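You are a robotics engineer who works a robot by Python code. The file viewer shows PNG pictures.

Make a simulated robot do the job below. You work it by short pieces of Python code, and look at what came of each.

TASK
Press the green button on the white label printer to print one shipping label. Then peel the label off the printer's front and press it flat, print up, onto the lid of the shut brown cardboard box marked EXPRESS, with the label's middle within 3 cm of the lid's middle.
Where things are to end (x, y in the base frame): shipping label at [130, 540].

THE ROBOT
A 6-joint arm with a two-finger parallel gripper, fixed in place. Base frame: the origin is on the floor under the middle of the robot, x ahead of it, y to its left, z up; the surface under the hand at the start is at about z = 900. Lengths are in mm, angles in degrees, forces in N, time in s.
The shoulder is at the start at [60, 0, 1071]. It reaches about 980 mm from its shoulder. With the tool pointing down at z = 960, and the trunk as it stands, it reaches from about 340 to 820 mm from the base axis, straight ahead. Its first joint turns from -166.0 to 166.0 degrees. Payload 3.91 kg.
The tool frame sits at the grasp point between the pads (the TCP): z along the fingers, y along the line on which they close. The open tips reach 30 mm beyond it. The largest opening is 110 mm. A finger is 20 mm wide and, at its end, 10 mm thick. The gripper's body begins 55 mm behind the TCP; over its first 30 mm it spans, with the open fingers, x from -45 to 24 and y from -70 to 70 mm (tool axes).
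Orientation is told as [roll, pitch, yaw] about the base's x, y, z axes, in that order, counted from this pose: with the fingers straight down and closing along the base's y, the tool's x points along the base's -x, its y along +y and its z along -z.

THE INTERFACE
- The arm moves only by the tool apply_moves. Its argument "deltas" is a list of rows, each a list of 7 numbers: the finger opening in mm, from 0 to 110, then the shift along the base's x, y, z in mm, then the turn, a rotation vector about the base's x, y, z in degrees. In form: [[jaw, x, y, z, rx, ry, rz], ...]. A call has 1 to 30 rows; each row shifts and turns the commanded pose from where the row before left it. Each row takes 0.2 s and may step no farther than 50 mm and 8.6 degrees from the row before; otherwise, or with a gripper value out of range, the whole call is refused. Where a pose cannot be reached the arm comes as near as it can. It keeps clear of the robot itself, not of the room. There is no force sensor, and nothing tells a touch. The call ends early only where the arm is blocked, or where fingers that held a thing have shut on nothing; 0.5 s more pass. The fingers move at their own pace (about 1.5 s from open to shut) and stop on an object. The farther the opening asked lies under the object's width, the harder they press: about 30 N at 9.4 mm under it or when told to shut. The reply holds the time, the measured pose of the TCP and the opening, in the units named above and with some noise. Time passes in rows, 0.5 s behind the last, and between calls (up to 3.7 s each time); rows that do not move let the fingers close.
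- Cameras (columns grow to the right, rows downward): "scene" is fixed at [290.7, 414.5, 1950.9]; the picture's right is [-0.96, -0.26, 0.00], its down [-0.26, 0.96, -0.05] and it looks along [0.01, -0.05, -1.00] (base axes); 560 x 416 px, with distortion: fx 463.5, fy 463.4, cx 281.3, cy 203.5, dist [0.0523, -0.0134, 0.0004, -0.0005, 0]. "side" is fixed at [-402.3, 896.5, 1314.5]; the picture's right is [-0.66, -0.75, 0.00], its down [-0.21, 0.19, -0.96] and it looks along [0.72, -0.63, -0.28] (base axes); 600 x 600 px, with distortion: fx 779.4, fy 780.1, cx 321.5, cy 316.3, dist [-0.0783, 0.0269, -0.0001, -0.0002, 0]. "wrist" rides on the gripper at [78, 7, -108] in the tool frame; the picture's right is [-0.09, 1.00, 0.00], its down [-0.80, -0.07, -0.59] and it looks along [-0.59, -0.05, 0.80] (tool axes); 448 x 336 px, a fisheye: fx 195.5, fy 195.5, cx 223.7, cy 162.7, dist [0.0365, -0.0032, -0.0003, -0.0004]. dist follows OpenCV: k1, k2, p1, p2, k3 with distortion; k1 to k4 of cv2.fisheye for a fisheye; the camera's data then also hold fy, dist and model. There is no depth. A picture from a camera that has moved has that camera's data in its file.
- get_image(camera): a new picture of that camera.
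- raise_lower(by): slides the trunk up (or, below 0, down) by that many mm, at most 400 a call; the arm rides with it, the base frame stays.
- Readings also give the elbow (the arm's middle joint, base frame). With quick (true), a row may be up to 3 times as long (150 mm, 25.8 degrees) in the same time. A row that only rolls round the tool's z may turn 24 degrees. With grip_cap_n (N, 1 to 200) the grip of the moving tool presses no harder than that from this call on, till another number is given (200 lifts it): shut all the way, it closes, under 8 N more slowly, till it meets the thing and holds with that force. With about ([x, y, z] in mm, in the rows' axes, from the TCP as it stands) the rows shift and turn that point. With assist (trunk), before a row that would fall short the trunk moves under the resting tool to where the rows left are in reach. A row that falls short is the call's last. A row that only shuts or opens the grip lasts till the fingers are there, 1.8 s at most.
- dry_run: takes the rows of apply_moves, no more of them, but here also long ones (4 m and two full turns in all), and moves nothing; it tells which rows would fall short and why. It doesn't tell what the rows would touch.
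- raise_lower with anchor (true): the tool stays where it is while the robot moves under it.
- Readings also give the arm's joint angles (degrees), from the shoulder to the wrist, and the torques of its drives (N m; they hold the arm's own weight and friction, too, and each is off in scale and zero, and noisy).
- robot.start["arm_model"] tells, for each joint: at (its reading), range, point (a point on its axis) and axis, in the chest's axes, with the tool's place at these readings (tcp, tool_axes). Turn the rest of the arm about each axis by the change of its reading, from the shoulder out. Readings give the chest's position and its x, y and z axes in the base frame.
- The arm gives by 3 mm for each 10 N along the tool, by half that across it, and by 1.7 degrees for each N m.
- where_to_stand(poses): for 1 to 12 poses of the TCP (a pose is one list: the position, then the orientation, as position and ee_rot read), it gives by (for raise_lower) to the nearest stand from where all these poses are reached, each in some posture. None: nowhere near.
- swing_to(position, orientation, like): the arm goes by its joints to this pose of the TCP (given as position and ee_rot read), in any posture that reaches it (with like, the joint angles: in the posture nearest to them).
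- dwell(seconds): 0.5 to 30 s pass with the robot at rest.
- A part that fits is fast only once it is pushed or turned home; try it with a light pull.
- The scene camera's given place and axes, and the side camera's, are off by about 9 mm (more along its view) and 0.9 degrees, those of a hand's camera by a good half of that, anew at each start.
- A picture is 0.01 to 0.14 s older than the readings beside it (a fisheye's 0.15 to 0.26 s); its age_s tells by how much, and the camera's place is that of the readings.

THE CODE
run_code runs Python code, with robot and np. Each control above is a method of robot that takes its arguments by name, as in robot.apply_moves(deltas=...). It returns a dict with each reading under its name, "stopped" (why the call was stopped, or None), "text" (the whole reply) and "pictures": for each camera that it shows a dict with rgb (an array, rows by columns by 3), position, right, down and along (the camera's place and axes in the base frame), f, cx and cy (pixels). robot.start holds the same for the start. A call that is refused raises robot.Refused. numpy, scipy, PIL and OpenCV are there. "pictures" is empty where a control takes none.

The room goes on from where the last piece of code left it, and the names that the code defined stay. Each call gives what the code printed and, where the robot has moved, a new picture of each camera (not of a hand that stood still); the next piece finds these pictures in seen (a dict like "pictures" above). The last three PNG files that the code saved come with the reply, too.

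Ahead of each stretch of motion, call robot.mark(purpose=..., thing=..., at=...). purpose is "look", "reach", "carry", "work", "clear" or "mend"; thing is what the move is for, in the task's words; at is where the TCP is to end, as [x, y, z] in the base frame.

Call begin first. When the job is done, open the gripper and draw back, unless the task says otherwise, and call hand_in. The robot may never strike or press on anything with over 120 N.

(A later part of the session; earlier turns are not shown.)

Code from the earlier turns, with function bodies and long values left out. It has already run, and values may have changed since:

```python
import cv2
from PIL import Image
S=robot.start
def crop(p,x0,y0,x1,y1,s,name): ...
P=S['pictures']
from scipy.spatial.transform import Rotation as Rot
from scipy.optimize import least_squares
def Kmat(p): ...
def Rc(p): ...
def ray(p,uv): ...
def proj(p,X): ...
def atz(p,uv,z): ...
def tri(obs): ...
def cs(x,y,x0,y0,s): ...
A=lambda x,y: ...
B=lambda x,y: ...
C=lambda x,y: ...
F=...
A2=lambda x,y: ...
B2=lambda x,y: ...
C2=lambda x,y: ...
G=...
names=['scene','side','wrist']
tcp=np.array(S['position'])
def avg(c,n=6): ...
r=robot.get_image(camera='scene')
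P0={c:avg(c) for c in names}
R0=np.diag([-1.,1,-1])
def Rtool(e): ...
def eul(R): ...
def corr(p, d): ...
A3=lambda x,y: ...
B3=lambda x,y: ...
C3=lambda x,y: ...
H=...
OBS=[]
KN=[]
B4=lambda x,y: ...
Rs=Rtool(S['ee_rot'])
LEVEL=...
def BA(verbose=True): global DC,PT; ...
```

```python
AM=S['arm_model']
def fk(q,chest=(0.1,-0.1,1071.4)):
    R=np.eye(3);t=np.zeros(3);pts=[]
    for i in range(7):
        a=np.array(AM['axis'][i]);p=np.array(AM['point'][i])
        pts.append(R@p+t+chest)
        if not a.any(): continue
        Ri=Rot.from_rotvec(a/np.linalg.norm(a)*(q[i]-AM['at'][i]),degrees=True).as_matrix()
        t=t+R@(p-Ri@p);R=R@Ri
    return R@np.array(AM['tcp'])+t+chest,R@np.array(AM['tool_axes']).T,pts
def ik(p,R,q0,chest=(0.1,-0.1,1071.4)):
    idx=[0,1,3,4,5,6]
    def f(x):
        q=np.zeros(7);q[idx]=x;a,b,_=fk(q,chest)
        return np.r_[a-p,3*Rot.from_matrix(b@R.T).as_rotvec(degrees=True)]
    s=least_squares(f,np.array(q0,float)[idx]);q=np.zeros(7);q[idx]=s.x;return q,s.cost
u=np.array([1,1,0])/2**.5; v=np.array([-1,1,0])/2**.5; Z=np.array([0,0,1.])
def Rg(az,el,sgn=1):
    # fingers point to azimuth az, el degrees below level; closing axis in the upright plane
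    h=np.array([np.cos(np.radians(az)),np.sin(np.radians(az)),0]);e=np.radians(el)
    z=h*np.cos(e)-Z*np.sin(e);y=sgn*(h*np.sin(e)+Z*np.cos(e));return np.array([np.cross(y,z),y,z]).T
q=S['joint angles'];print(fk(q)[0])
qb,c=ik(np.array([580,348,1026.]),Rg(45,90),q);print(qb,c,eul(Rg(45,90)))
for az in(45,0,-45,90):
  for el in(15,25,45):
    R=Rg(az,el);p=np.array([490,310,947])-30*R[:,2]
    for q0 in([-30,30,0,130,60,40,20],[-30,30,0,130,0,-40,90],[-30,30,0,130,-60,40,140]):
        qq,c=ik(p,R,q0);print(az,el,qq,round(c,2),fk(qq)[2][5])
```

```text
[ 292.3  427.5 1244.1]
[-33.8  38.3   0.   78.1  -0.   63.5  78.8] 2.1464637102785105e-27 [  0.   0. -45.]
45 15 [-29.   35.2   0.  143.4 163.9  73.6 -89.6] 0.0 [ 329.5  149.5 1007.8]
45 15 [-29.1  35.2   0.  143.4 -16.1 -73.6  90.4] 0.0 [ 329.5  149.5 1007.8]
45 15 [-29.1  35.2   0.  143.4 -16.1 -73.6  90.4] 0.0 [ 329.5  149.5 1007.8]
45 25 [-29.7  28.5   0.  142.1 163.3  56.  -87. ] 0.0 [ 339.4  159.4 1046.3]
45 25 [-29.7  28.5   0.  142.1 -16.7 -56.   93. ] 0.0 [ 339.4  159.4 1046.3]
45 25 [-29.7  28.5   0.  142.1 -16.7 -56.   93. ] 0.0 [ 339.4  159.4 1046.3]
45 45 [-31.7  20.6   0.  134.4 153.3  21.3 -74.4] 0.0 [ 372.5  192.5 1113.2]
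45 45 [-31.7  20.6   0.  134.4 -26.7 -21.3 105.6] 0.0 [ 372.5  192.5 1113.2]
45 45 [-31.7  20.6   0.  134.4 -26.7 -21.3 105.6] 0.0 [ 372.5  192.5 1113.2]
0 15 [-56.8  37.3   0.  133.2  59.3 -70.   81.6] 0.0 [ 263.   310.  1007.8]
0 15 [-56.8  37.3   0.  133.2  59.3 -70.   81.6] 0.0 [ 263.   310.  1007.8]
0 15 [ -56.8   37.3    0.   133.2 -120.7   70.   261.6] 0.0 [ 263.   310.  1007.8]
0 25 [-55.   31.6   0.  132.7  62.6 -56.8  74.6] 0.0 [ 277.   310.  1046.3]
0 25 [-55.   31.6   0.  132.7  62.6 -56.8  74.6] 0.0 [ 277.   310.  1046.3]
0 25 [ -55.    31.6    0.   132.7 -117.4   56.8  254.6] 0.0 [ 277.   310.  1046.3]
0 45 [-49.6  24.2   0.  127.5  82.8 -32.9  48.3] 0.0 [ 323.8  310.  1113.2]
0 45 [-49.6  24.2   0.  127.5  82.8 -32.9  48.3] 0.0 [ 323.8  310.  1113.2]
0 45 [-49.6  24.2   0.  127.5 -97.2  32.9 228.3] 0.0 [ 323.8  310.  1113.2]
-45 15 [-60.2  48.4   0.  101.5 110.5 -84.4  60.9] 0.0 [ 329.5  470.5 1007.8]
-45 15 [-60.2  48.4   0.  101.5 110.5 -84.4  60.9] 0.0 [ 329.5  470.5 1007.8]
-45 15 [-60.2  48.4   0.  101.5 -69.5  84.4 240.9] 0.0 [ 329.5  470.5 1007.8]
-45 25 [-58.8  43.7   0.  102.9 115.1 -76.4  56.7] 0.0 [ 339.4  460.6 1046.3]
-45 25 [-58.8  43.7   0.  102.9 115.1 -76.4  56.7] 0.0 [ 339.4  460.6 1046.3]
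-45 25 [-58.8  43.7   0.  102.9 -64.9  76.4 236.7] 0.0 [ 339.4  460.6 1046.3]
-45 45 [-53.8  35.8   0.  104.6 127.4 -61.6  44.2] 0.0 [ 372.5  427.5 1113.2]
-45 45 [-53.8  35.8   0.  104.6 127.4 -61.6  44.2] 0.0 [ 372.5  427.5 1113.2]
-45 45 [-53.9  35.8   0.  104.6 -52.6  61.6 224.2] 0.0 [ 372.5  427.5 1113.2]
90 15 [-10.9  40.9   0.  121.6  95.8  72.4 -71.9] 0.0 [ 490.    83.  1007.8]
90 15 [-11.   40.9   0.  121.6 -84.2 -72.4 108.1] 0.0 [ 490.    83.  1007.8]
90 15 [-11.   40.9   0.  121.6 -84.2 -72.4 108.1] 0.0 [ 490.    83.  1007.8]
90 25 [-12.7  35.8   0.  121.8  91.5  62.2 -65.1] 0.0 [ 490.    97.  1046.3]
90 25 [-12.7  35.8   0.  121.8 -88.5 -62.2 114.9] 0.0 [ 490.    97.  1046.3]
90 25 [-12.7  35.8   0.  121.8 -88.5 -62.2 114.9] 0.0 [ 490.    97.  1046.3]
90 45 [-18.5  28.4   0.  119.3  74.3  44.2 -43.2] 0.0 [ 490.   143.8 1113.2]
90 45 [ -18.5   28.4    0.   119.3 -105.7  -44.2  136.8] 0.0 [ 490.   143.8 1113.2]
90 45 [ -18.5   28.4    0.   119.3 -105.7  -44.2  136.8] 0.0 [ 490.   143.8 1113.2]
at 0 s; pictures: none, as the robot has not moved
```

```python
CMD={'p':np.array([292.7,427.9,1244.0]),'R':R0.copy(),'j':110.}
def ease(n):
    s=np.arange(1,n+1)/n; return .5-.5*np.cos(np.pi*s)
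def line(p,R=None,j=None,n=10,start=None,jn=None):
    st=start or (CMD['p'],CMD['R'],CMD['j']); p=np.array(p,float)
    R=st[1] if R is None else R; j=st[2] if j is None else j
    w=Rot.from_matrix(R@st[1].T).as_rotvec()
    return [(st[0]+(p-st[0])*s,Rot.from_rotvec(w*s).as_matrix()@st[1],j) for s in ease(n)]
def rows(path):
    p,R=CMD['p'],CMD['R'];out=[]
    for a,b,j in path:
        out.append([float(j),*map(float,a-p),*map(float,Rot.from_matrix(b@R.T).as_rotvec(degrees=True))]);p,R=a,b
    return out
def go(path,**kw):
    global LAST
    r=robot.apply_moves(deltas=rows(path),**kw);LAST=r
    CMD['p'],CMD['R'],CMD['j']=path[-1]
    print(r['text']);print('stopped',r['stopped'],'cmd',CMD['p'],eul(CMD['R']));return r
tgt=np.array([580,348,1056.])
robot.mark(purpose='reach',thing='green button on the label printer',at=tgt.tolist())
path=line(tgt,Rg(45,90),0,n=13)
print(np.array(rows(path)))
r=go(path)
```

```text
[[  0.    4.2  -1.2  -2.7   0.   -0.   -0.7]
 [  0.   12.3  -3.4  -8.    0.   -0.   -1.9]
 [  0.   19.7  -5.5 -12.9   0.   -0.   -3.1]
 [  0.   25.9  -7.2 -17.    0.   -0.   -4.1]
 [  0.   30.7  -8.5 -20.1   0.   -0.   -4.8]
 [  0.   33.6  -9.4 -22.    0.   -0.   -5.3]
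 [  0.   34.6  -9.6 -22.7   0.   -0.   -5.4]
 [  0.   33.6  -9.4 -22.    0.   -0.   -5.3]
 [  0.   30.7  -8.5 -20.1   0.   -0.   -4.8]
 [  0.   25.9  -7.2 -17.    0.   -0.   -4.1]
 [  0.   19.7  -5.5 -12.9   0.   -0.   -3.1]
 [  0.   12.3  -3.4  -8.    0.   -0.   -1.9]
 [  0.    4.2  -1.2  -2.7   0.   -0.   -0.7]]
clock: 3.2
position: [580.8, 347.2, 1056.3]
ee_rot: [0.1, 0.0, -45.0]
opening: 0.0
joint angles: [-33.7, 36.8, 0.0, 75.9, 0.0, 67.2, 78.7]
joint torques: [-0.37, -24.04, -0.36, -8.66, 0.09, 0.04, 0.01]
elbow: [283.5, 152.0, 1367.7]
joints allow a turn about the tool's z of: [90.0, -250.0]
trunk travel left (down, up): [-496.0, 114.0]
chest position: [0.3, -0.2, 1071.4]
chest axes: [[1.0, -0.0001, -0.0001], [0.0001, 1.0, 0.0], [0.0001, 0.0, 1.0]]
stopped None cmd [ 580.  348. 1056.] [  0.   0. -45.]
at 3 s; pictures: scene, wrist, side
```

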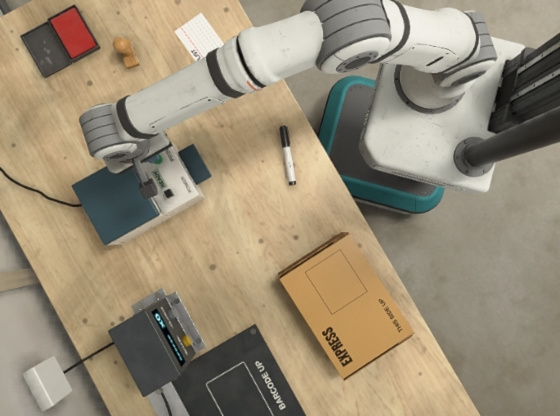

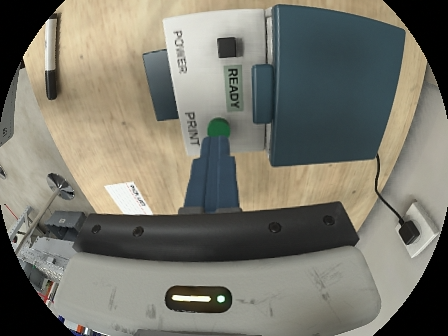

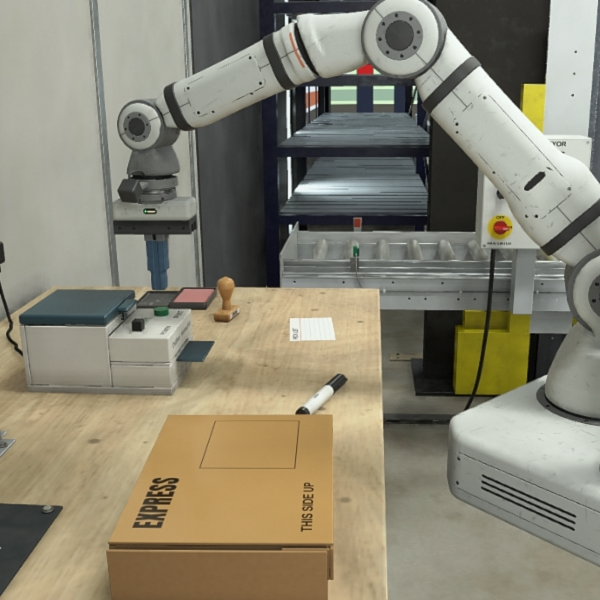

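```python
P1={c:avg(c) for c in names}; L1=LAST
crop(P1['wrist'],130,0,310,180,6,'a.png')
crop(P1['side'],110,220,230,380,8,'b.png')
crop(P1['wrist'],0,0,448,240,3,'c.png')
w=corr(P1['wrist'],DC['wrist'])
for k in ['green','black','shelfL','shelfR','topFL','topFR']: print(k,(proj(w,PT[k])[0]+.5-[130,0])*6)
t1=np.array(L1['position']);R1=Rtool(L1['ee_rot'])
for t in[(10,0,30),(10,10,30),(10,-10,30)]:
    print(t,(proj(w,t1+R1@t)[0]+.5-[130,0])*6,(proj(corr(P1['side'],DC['side']),t1+R1@t)[0]+.5-[110,220])*8)
```

```text
green [521.4 767.6]
black [560.8 253.4]
shelfL [ 64.4 310.7]
shelfR [155.8 710.9]
topFL [184.2  95.8]
topFR [340.1 920.1]
(10, 0, 30) [509.4 808.3] [387.3 567.2]
(10, 10, 30) [587.1 802.3] [333.1 566.7]
(10, -10, 30) [432.6 814.5] [441.6 567.8]
at 3 s; pictures: a.png, b.png, c.png
```

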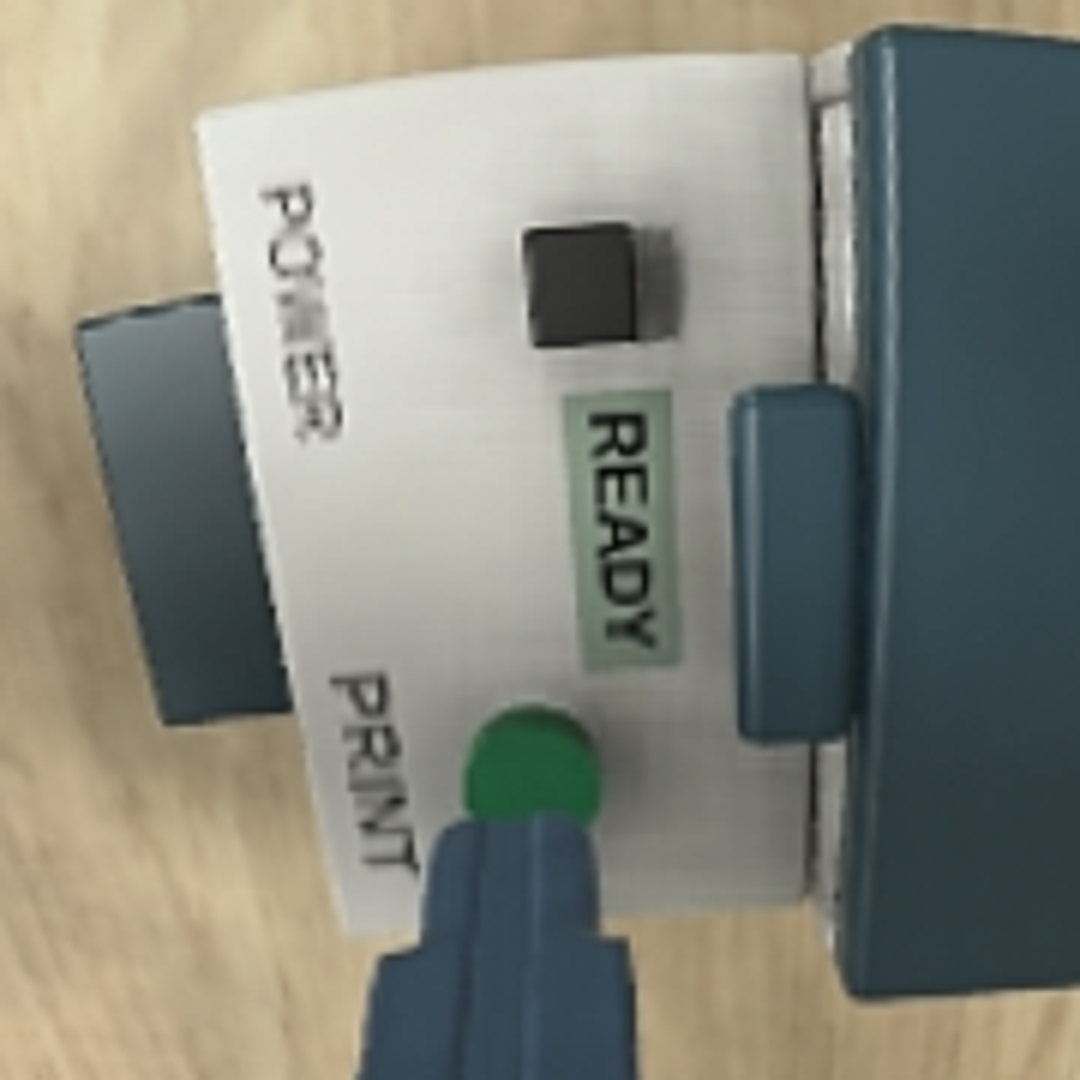

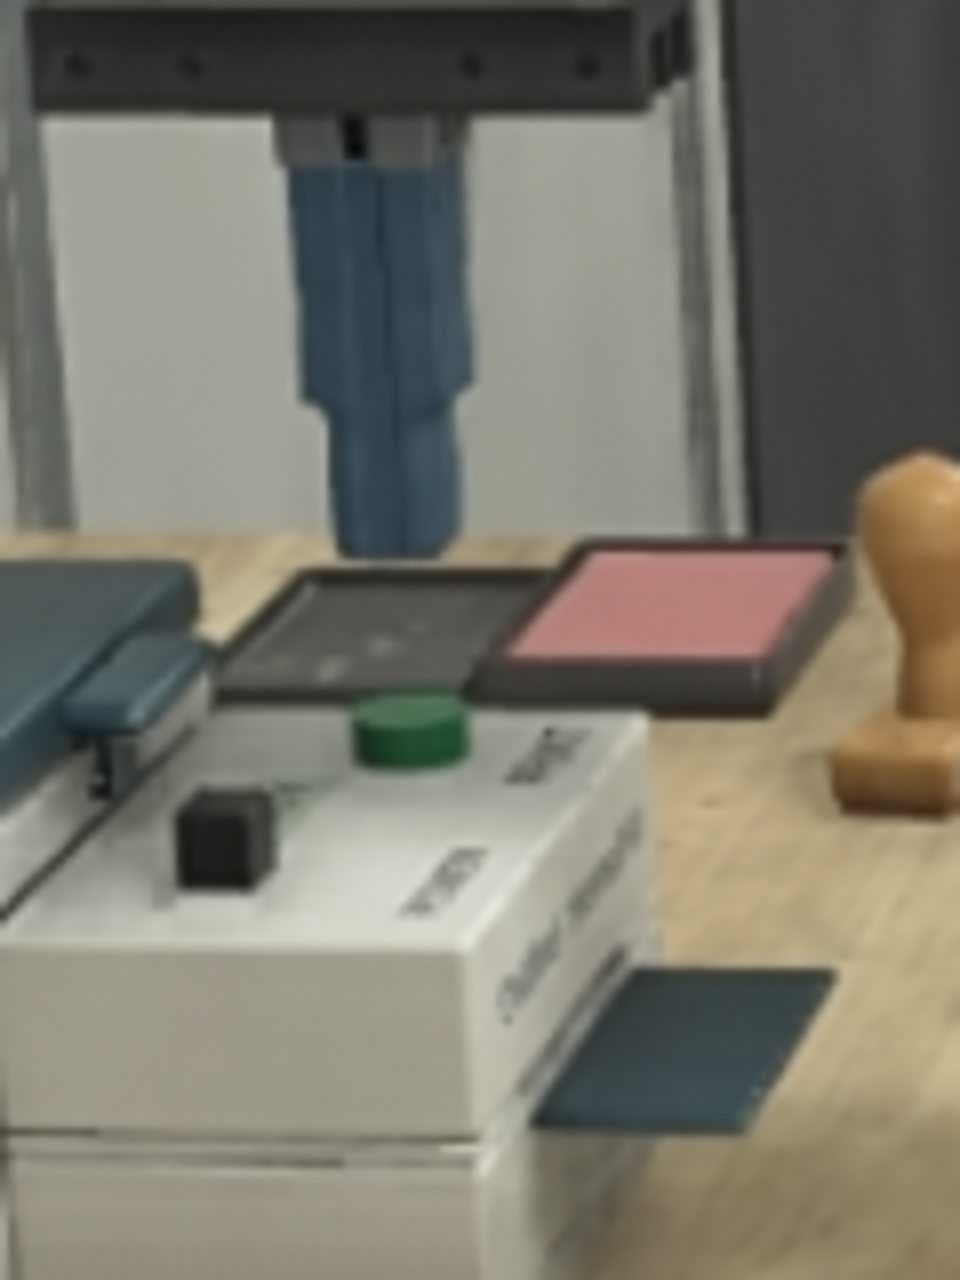

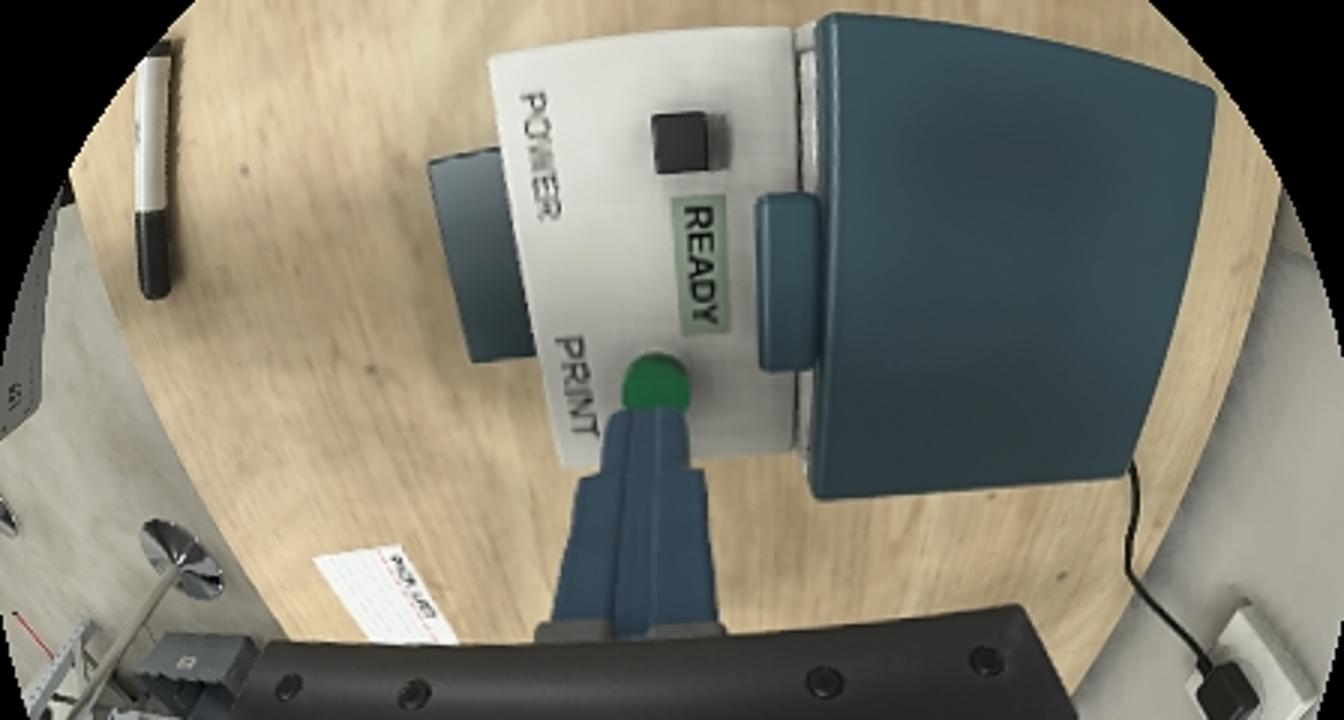

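```python
C4=lambda x,y:cs(x,y,130,0,6);C5=lambda x,y:cs(x,y,0,0,3);B5=lambda x,y:cs(x,y,110,220,8)
for k,uv in {'green':C4(533,783),'black':C4(584,293),'shelfL':C4(77,328),'shelfR':C4(163,727),'topFL':C4(197,118),'topFR':C4(346,936),
 't_c1':C5(313,558),'t_c2':C5(399,545),'t_k4':C5(244,171)}.items(): OBS.append(('wrist',P1['wrist'],k,uv))
OBS.append(('wrist',P1['wrist'],'t_k8',C5(371,370)));OBS.append(('scene',P0['scene'],'t_k8',A3(667,378)))
KN.append(('side',P0['side'],t1+R1@[10,0,30],B5(392,559),0.5))
KN.append(('wrist',P1['wrist'],t1+R1@[10,0,30],C4(510,816),0.7))
BA()
```

```text
{'scene': [-2.87, 3.16, 2.37, 0.09, -0.24, 0.13], 'side': [-3.75, -4.08, -0.77, -0.55, 0.09, 0.38], 'wrist': [4.88, -6.48, 1.84, -0.07, 0.44, 0.13]}
rms 0.5720066379501889
big wrist black [-0.4  1.5]
big wrist lidFL [-0.1  1.7]
known [-0.4 -0.1 -0.3  1.5  1.6  0.1  1.7  1.1  1.7 -0.   0.4 -0.4 -0.2 -0.4
 -1.2  0.6  0.  -0.6]
b_farL [272.7 520.6 980.1] [1.2 1.  1. ]
b_farR [157.5 392.  979.9] [1.1 1.  1.1]
b_nearL [ 96.7 680.7 980. ] [1.5 1.6 1.1]
b_nearR [-19.1 552.5 980. ] [1.6 1.6 1.1]
baseFL [483.4 395.  902.2] [1.2 0.9 1.3]
black [540.5 408.4 999.9] [0.7 0.6 1.1]
green [583.4 346.4 994.1] [0.7 0.7 1.1]
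lidFL [ 541.4  454.8 1013.3] [1.3 0.8 1.1]
m1 [302.  720.8 908.5] [1.5 2.6 5.1]
m2 [367.4 788.1 908.9] [1.8 2.8 4.9]
mat [298.3 637.1 904.1] [1.4 1.3 1.2]
r1 [226.4 492.8 980.3] [1.1 1.  1. ]
r2 [151.1 561.4 980.1] [1.2 1.2 1. ]
r3 [ 92.3 497.4 980.3] [1.4 1.3 1.1]
r4 [168.1 428.6 980.4] [1.1 1.1 1.1]
shelfL [473.9 347.1 942.7] [0.8 0.7 1. ]
shelfR [531.4 289.  943.7] [0.7 0.7 1. ]
t_c1 [506.4  67.3 901.6] [1.  1.2 1.1]
t_c2 [552.9 125.9 901.5] [1.  1.2 1.1]
t_c3 [651.3  46.7 901.5] [1.5 1.5 1.1]
t_c4 [603.9 -12.1 901.4] [1.5 1.6 1.1]
t_k1 [423.6 541.  901.1] [1.3 1.  1.1]
t_k2 [378.7 496.2 901.2] [1.2 1.  1.1]
t_k3 [291.2 593.9 901.3] [1.3 1.2 1.1]
t_k4 [378.8 281.7 901.3] [0.9 0.8 1. ]
t_k5 [119.3 409.4 901.6] [1.4 1.4 1.1]
t_k6 [550.4 -33.8 901.3] [1.4 1.6 1.1]
t_k7 [662.4 -22.6 901.3] [1.6 1.7 1.1]
t_k8 [488.5 227.5 901.4] [0.9 1.  1.2]
topFL [482.8 395.3 984.9] [0.8 0.6 0.9]
topFR [579.5 298.  985.4] [0.7 0.8 1. ]
yel [428.6 696.8 953.3] [1.7 2.  3.9]
at 3 s; pictures: none, as the robot has not moved
```

```python
Rb=CMD['R']
robot.mark(purpose='work',thing='green button on the label printer',at=[583,347,1016])
path=[(np.array(p,float),Rb,0) for p in [(581,347.6,1051),(582.3,347.2,1041),(582.7,347.1,1031),(582.7,347.1,1024),(582.7,347.1,1019),(582.7,347.1,1016),(582.7,347.1,1016),(582.7,347.1,1016),(582.7,347.1,1024),(582.7,347.1,1040),(582.7,347.1,1052)]]
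r=go(path)
```

```text
clock: 5.8
position: [582.9, 347.6, 1053.1]
ee_rot: [0.2, 0.0, -45.2]
opening: 0.0
joint angles: [-33.6, 37.1, 0.0, 75.9, 0.0, 66.8, 78.8]
joint torques: [-0.11, -23.79, 0.02, -8.49, -0.06, 0.07, 0.08]
elbow: [285.1, 148.9, 1366.3]
joints allow a turn about the tool's z of: [90.0, -250.0]
trunk travel left (down, up): [-496.0, 114.0]
chest position: [0.1, -0.2, 1071.4]
chest axes: [[1.0, 0.0, 0.0], [0.0, 1.0, 0.0], [0.0, 0.0, 1.0]]
stopped None cmd [ 582.7  347.1 1052. ] [  0.   0. -45.]
at 6 s; pictures: scene, wrist, side
```

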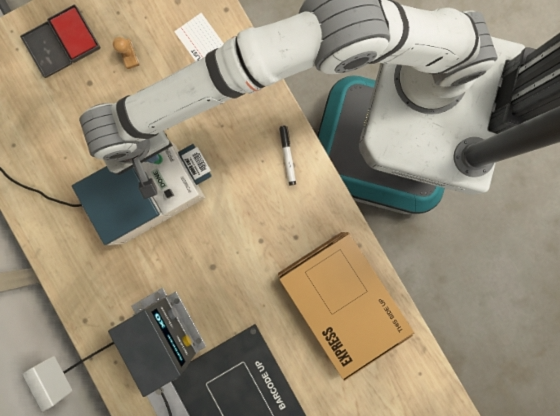

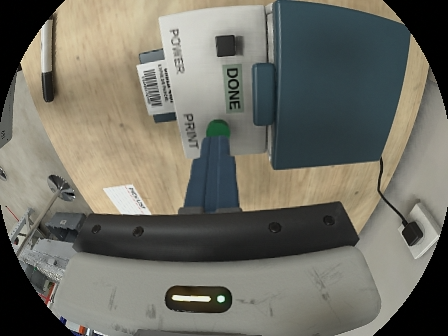

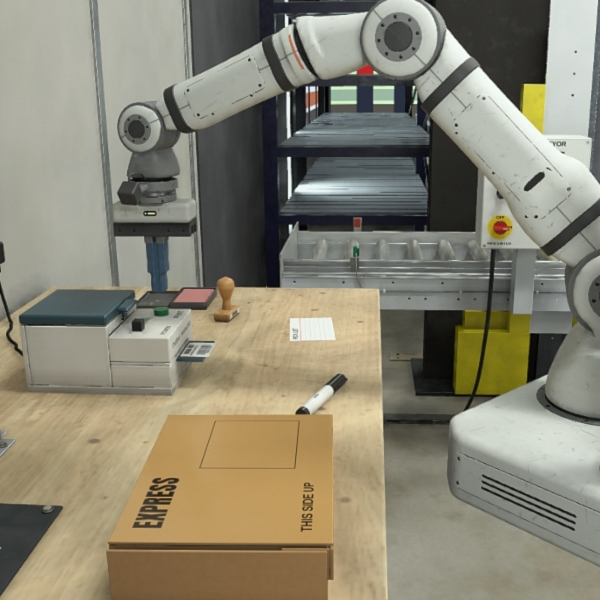

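```python
P2={c:avg(c,8) for c in names}; L2=LAST
crop(P2['wrist'],120,35,200,135,11,'a.png')
crop(P2['side'],160,320,230,380,16,'b.png')
crop(P2['scene'],160,130,225,195,16,'c.png')
```

```text
at 6 s; pictures: a.png, b.png, c.png
```

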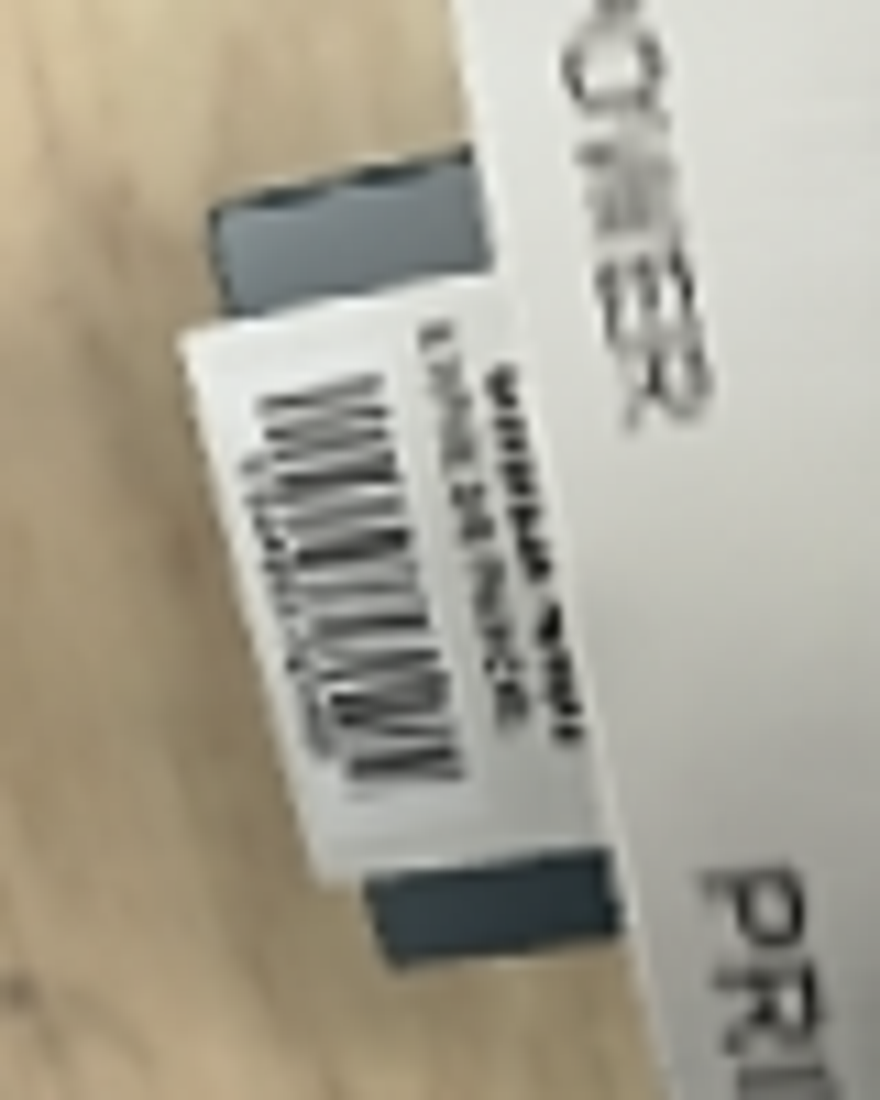

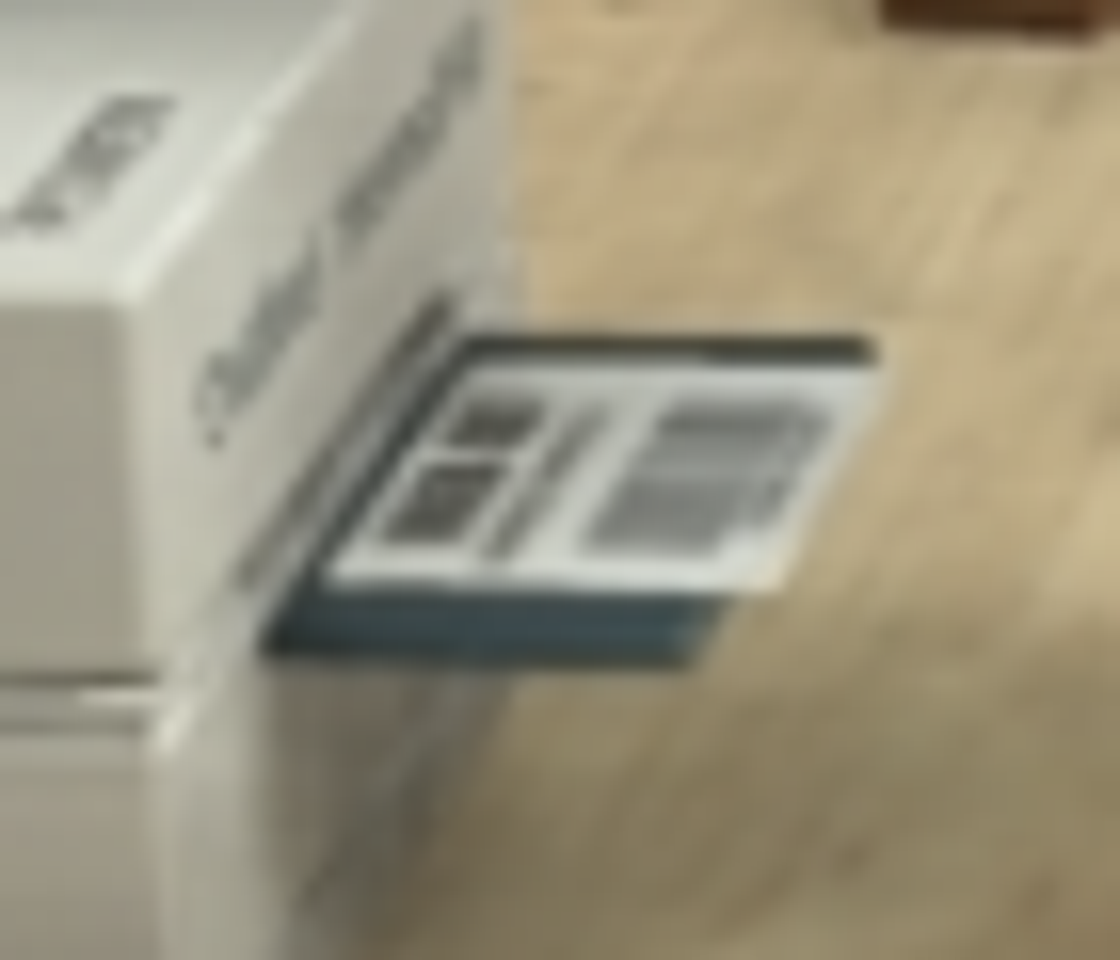

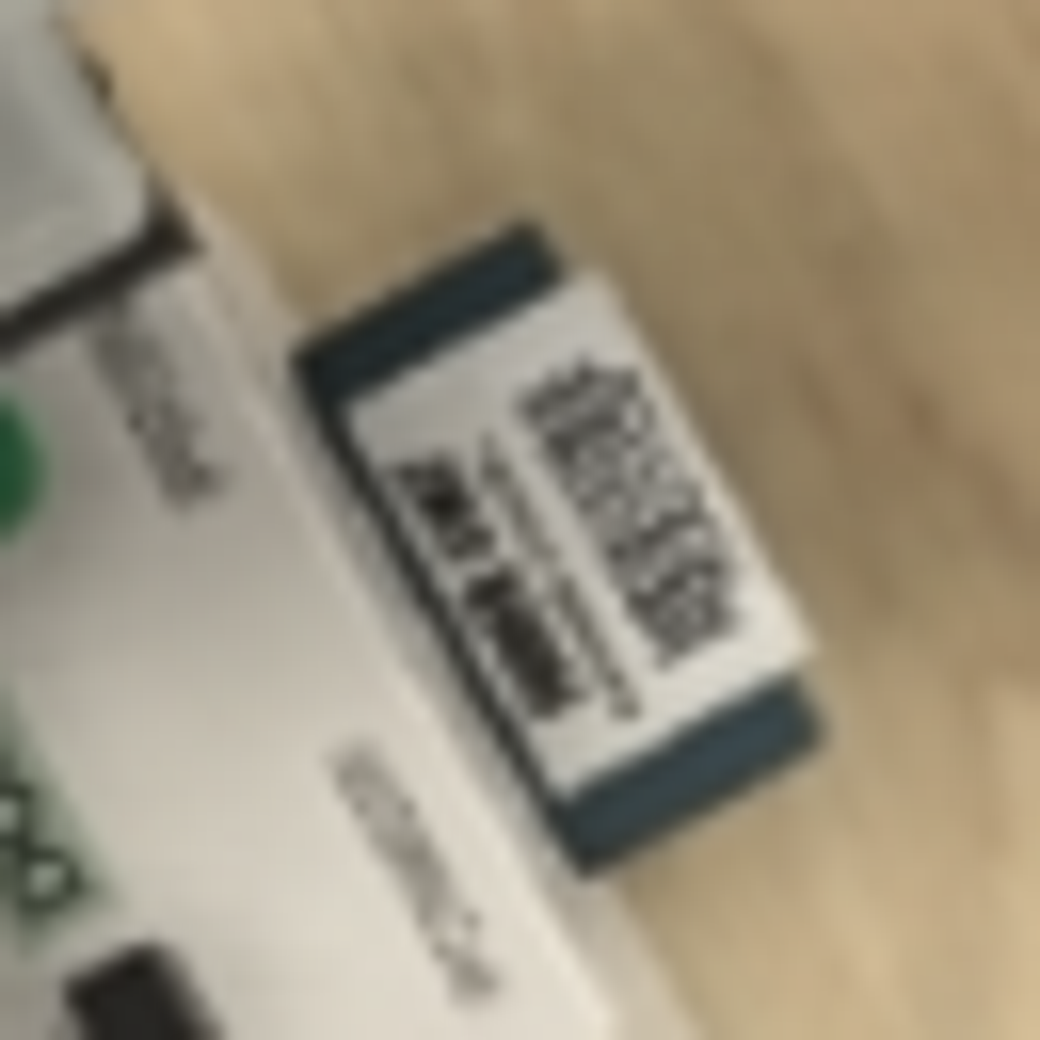

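```python
C6=lambda x,y:cs(x,y,120,35,11);B6=lambda x,y:cs(x,y,160,320,16);A6=lambda x,y:cs(x,y,160,130,16)
Q2={n:corr(P2[n],DC[n]) for n in names}
LB={'FL':(A6(822,655),B6(778,593),C6(178,333)),'FR':(A6(598,268),B6(888,368),C6(322,884)),'BL':(A6(566,802),B6(318,585),None),'BR':(A6(343,410),B6(472,362),None),
'sL':(A6(830,738),B6(690,667),C6(205,208)),'sR':(A6(528,213),B6(882,335),C6(388,970)),'sBL':(A6(587,880),B6(255,657),None),'sBR':(A6(288,357),B6(465,335),None)}
for k,o in LB.items():
    X,e=tri([(Q2[n],uv) for n,uv in zip(names,o) if uv is not None]);print(k,X,e,'u,v',round(X@u,1),round(X@v,1))
def ortho(p,c,z,hw,hh,s,a=u,b=v):
    xs=(np.arange(int(2*hw*s))+.5)/s-hw;ys=(np.arange(int(2*hh*s))+.5)/s-hh
    gx,gy=np.meshgrid(xs,ys);X=np.array([c[0],c[1],z])+gx.reshape(-1,1)*a-gy.reshape(-1,1)*b
    m=proj(p,X).astype(np.float32)
    return cv2.remap(p['rgb'],m[:,0].reshape(gx.shape),m[:,1].reshape(gx.shape),cv2.INTER_CUBIC)
im=np.hstack([ortho(Q2[n],(514,330),943,35,50,7) for n in names]);Image.fromarray(im).save('a.png')
Image.fromarray(P2['side']['rgb'][335:368,170:222]).resize((52*22,33*22),Image.NEAREST).save('b.png')
Image.fromarray(P2['wrist']['rgb'][42:130,130:185]).resize((55*12,88*12),Image.NEAREST).save('c.png')
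```

```text
FL [477.4 336.3 944.9] [0.5, 0.2, 0.4] u,v 575.4 -99.8
FR [521.2 293.9 945. ] [0.3, 0.8, 0.6] u,v 576.3 -160.8
BL [505.8 365.3 945. ] [0.3, 0.3] u,v 616.0 -99.3
BR [549.5 321.7 944.5] [0.3, 0.3] u,v 616.0 -161.1
sL [473.3 347.6 942.3] [0.8, 0.7, 0.9] u,v 580.5 -88.8
sR [532.3 288.3 943.9] [0.4, 0.3, 0.2] u,v 580.3 -172.5
sBL [500.9 374.8 941.9] [0.4, 0.4] u,v 619.2 -89.1
sBR [558.9 316.5 943.6] [0.3, 0.3] u,v 619.0 -171.4
at 6 s; pictures: a.png, b.png, c.png
```

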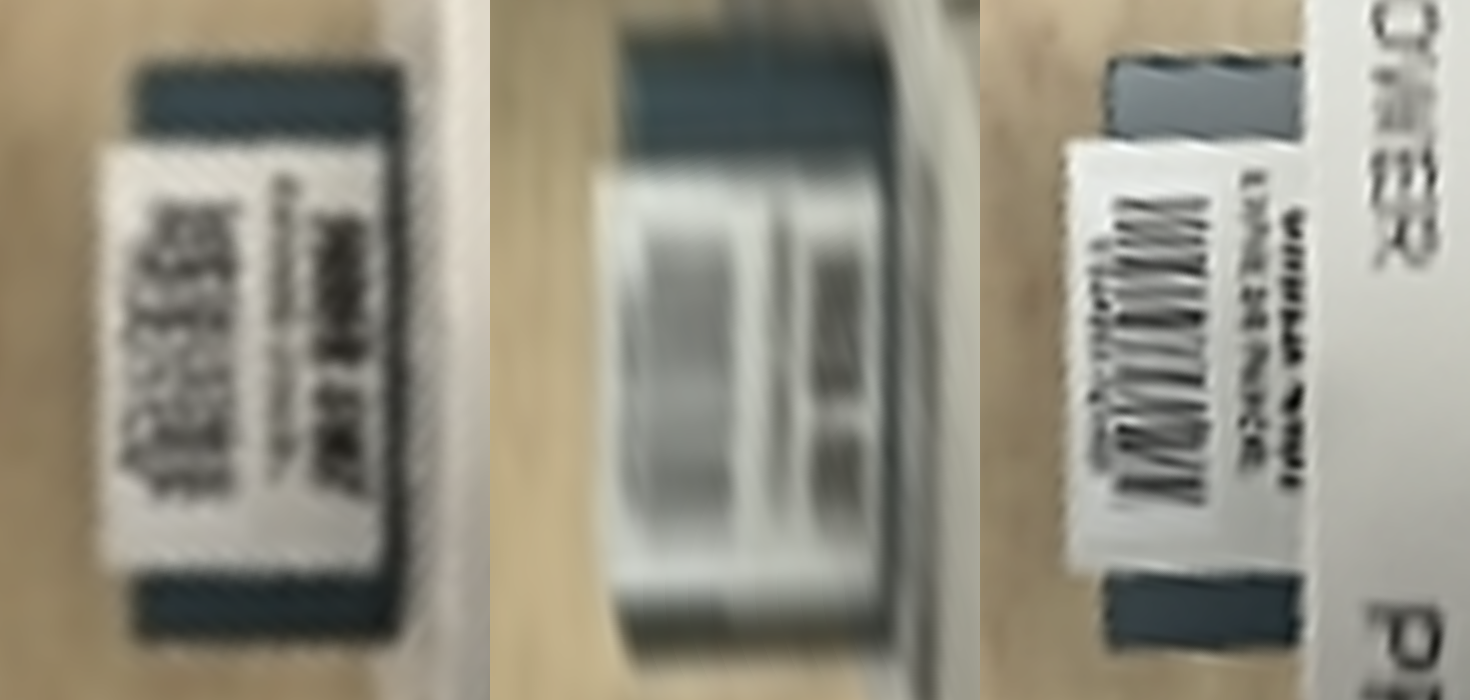

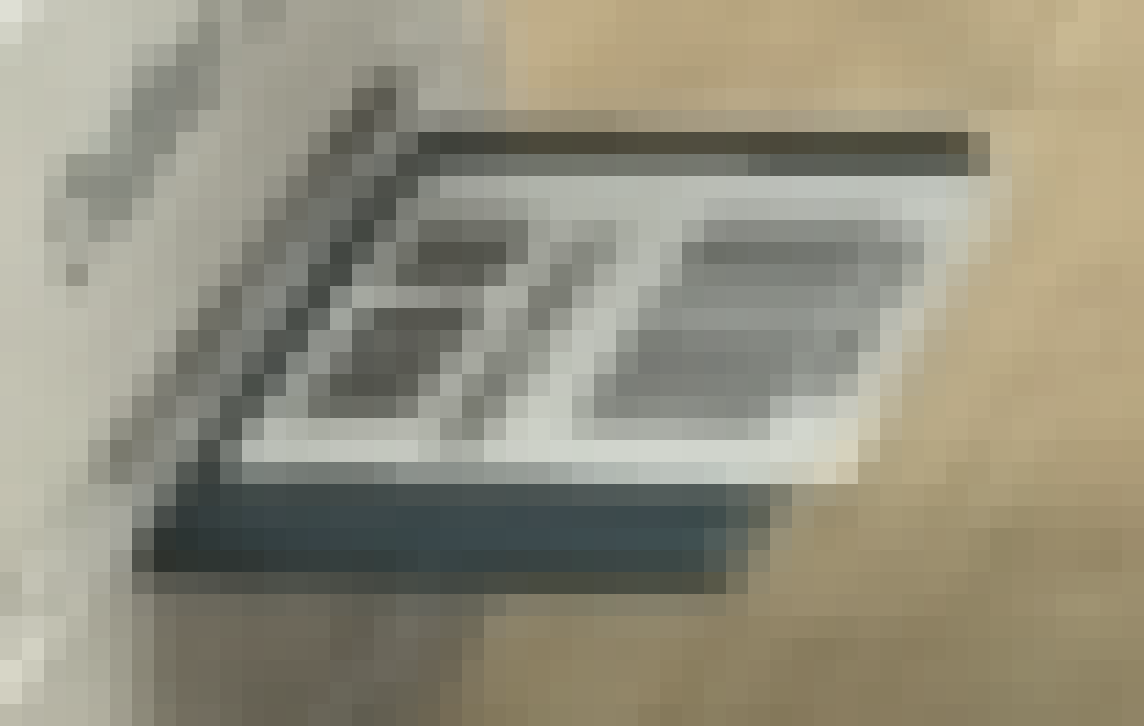

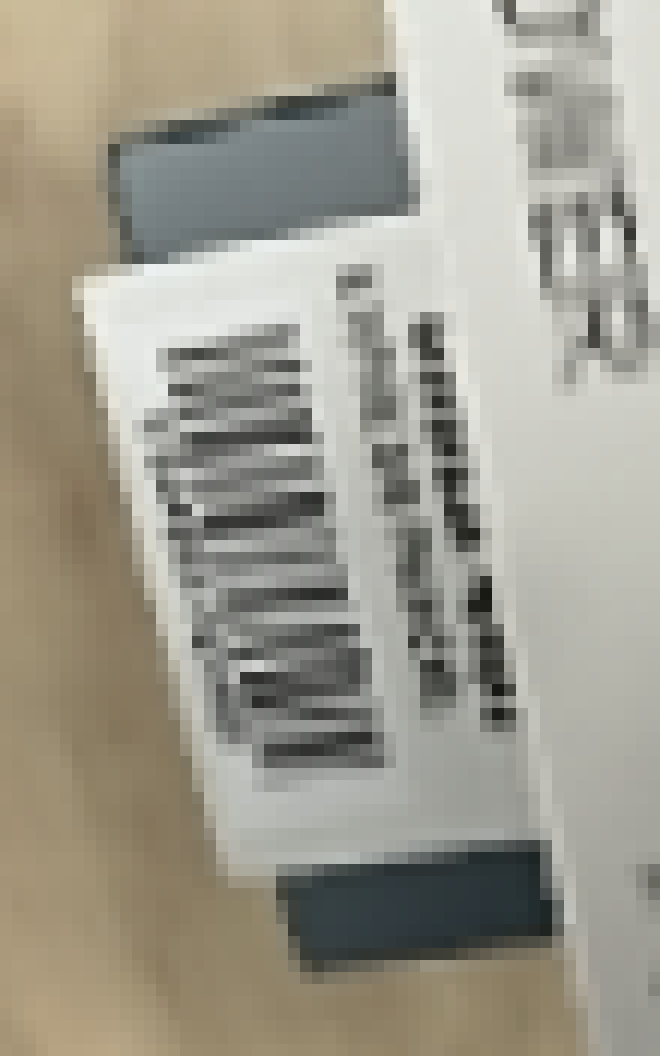

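```python
def Ryaw(a): return Rtool([0,0,a])
def trap(n,m=3):
    w=np.minimum(np.minimum(np.arange(1,n+1),np.arange(n,0,-1)),m).astype(float);return np.cumsum(w)/w.sum()
Lc=596*u-130.2*v
N=15;sr=np.r_[trap(13),1,1];sx=np.r_[ease(12),1,1,1];sz=np.r_[np.zeros(6),ease(9)]
p0=CMD['p'].copy();tgt=Lc+Z*988
path=[(np.r_[p0[:2]+(tgt-p0)[:2]*sx[i],p0[2]+(tgt[2]-p0[2])*sz[i]],Ryaw(-45+90*sr[i]),72) for i in range(N)]
print(np.array(rows(path)));print(robot.dry_run(deltas=rows(path))['text'])
robot.mark(purpose='reach',thing='shipping label',at=tgt.tolist())
r=go(path)
```

```text
[[ 72.   -1.2  -0.3   0.   -0.    0.    2.7]
 [ 72.   -3.5  -0.9   0.    0.    0.    5.5]
 [ 72.   -5.5  -1.4   0.    0.    0.    8.2]
 [ 72.   -7.2  -1.8   0.    0.    0.    8.2]
 [ 72.   -8.3  -2.1   0.    0.    0.    8.2]
 [ 72.   -9.   -2.3   0.    0.    0.    8.2]
 [ 72.   -9.   -2.3  -1.9   0.    0.    8.2]
 [ 72.   -8.3  -2.1  -5.6   0.    0.    8.2]
 [ 72.   -7.2  -1.8  -8.5   0.    0.    8.2]
 [ 72.   -5.5  -1.4 -10.4   0.    0.    8.2]
 [ 72.   -3.5  -0.9 -11.1   0.    0.    8.2]
 [ 72.   -1.2  -0.3 -10.4   0.    0.    5.5]
 [ 72.    0.    0.   -8.5   0.    0.    2.7]
 [ 72.    0.    0.   -5.6   0.    0.    0. ]
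 [ 72.    0.    0.   -1.9   0.    0.    0. ]]
every row is in reach
clock: 9.3
position: [514.0, 328.7, 987.7]
ee_rot: [0.1, -0.1, 45.0]
opening: 72.2
joint angles: [-36.0, 32.0, 0.0, 95.8, 0.2, 52.1, -9.0]
joint torques: [-0.03, -21.71, -0.33, -7.58, -0.11, -0.15, 0.11]
elbow: [256.0, 144.7, 1389.2]
joints allow a turn about the tool's z of: [180.0, -160.0]
trunk travel left (down, up): [-496.0, 114.0]
chest position: [0.2, -0.1, 1071.4]
chest axes: [[1.0, 0.0, -0.0001], [0.0, 1.0, -0.0001], [0.0001, 0.0001, 1.0]]
stopped None cmd [513.5 329.4 988. ] [ 0.  0. 45.]
at 9 s; pictures: scene, wrist, side
```

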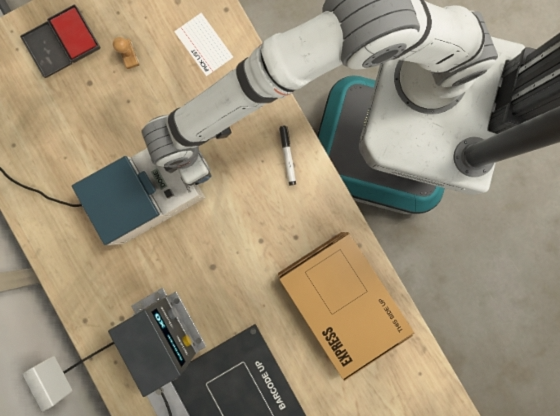

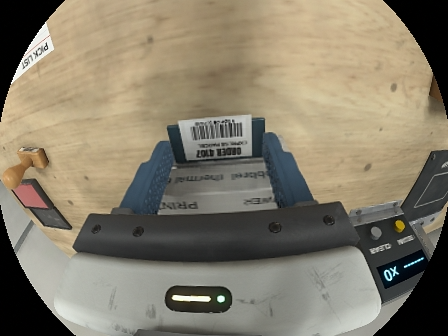

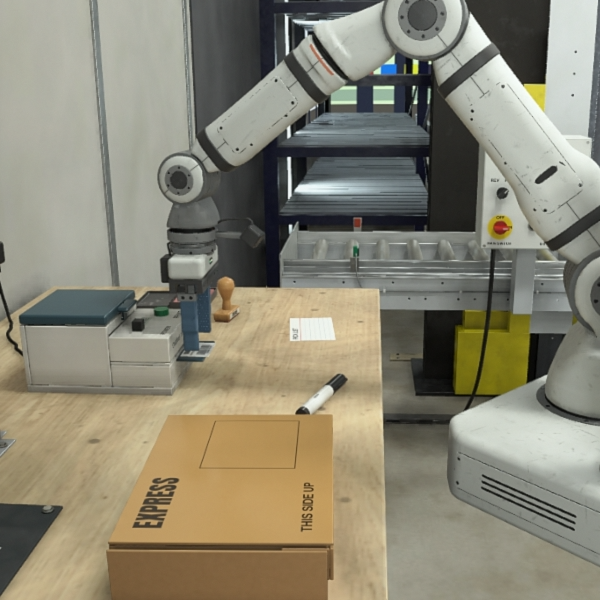

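```python
P3={c:avg(c,8) for c in names}; L3=LAST
crop(P3['wrist'],145,100,295,185,9,'a.png')
crop(P3['side'],160,300,230,380,14,'b.png')
Q3={n:corr(P3[n],DC[n]) for n in names}
im=np.hstack([ortho(q['wrist'],Lc,944.5,35,50,9) for q in(Q2,Q3)]);
for o in(0,630): cv2.rectangle(im,(o+15*9,20*9),(o+55*9,80*9),(255,0,0),1)
Image.fromarray(im).save('c.png')
t3=np.array(L3['position']);R3=Rtool(L3['ee_rot'])
for t in[(10,36.1,30),(-10,36.1,30),(10,-36.1,30),(-10,-36.1,30),(10,45,30),(-10,45,30)]:
    print(t,(proj(Q3['wrist'],t3+R3@t)[0]+.5-[145,100])*9,(proj(Q3['side'],t3+R3@t)[0]+.5-[160,300])*14)
```

```text
(10, 36.1, 30) [1021.2  295.8] [559.5 691.6]
(-10, 36.1, 30) [1018.9  488.2] [362.2 688.2]
(10, -36.1, 30) [201.6 364.8] [701.1 466. ]
(-10, -36.1, 30) [252.4 546.5] [515.2 463.1]
(10, 45, 30) [1122.4  289.5] [540.9 721.4]
(-10, 45, 30) [1113.5  481.4] [342.  717.9]
at 9 s; pictures: a.png, b.png, c.png
```

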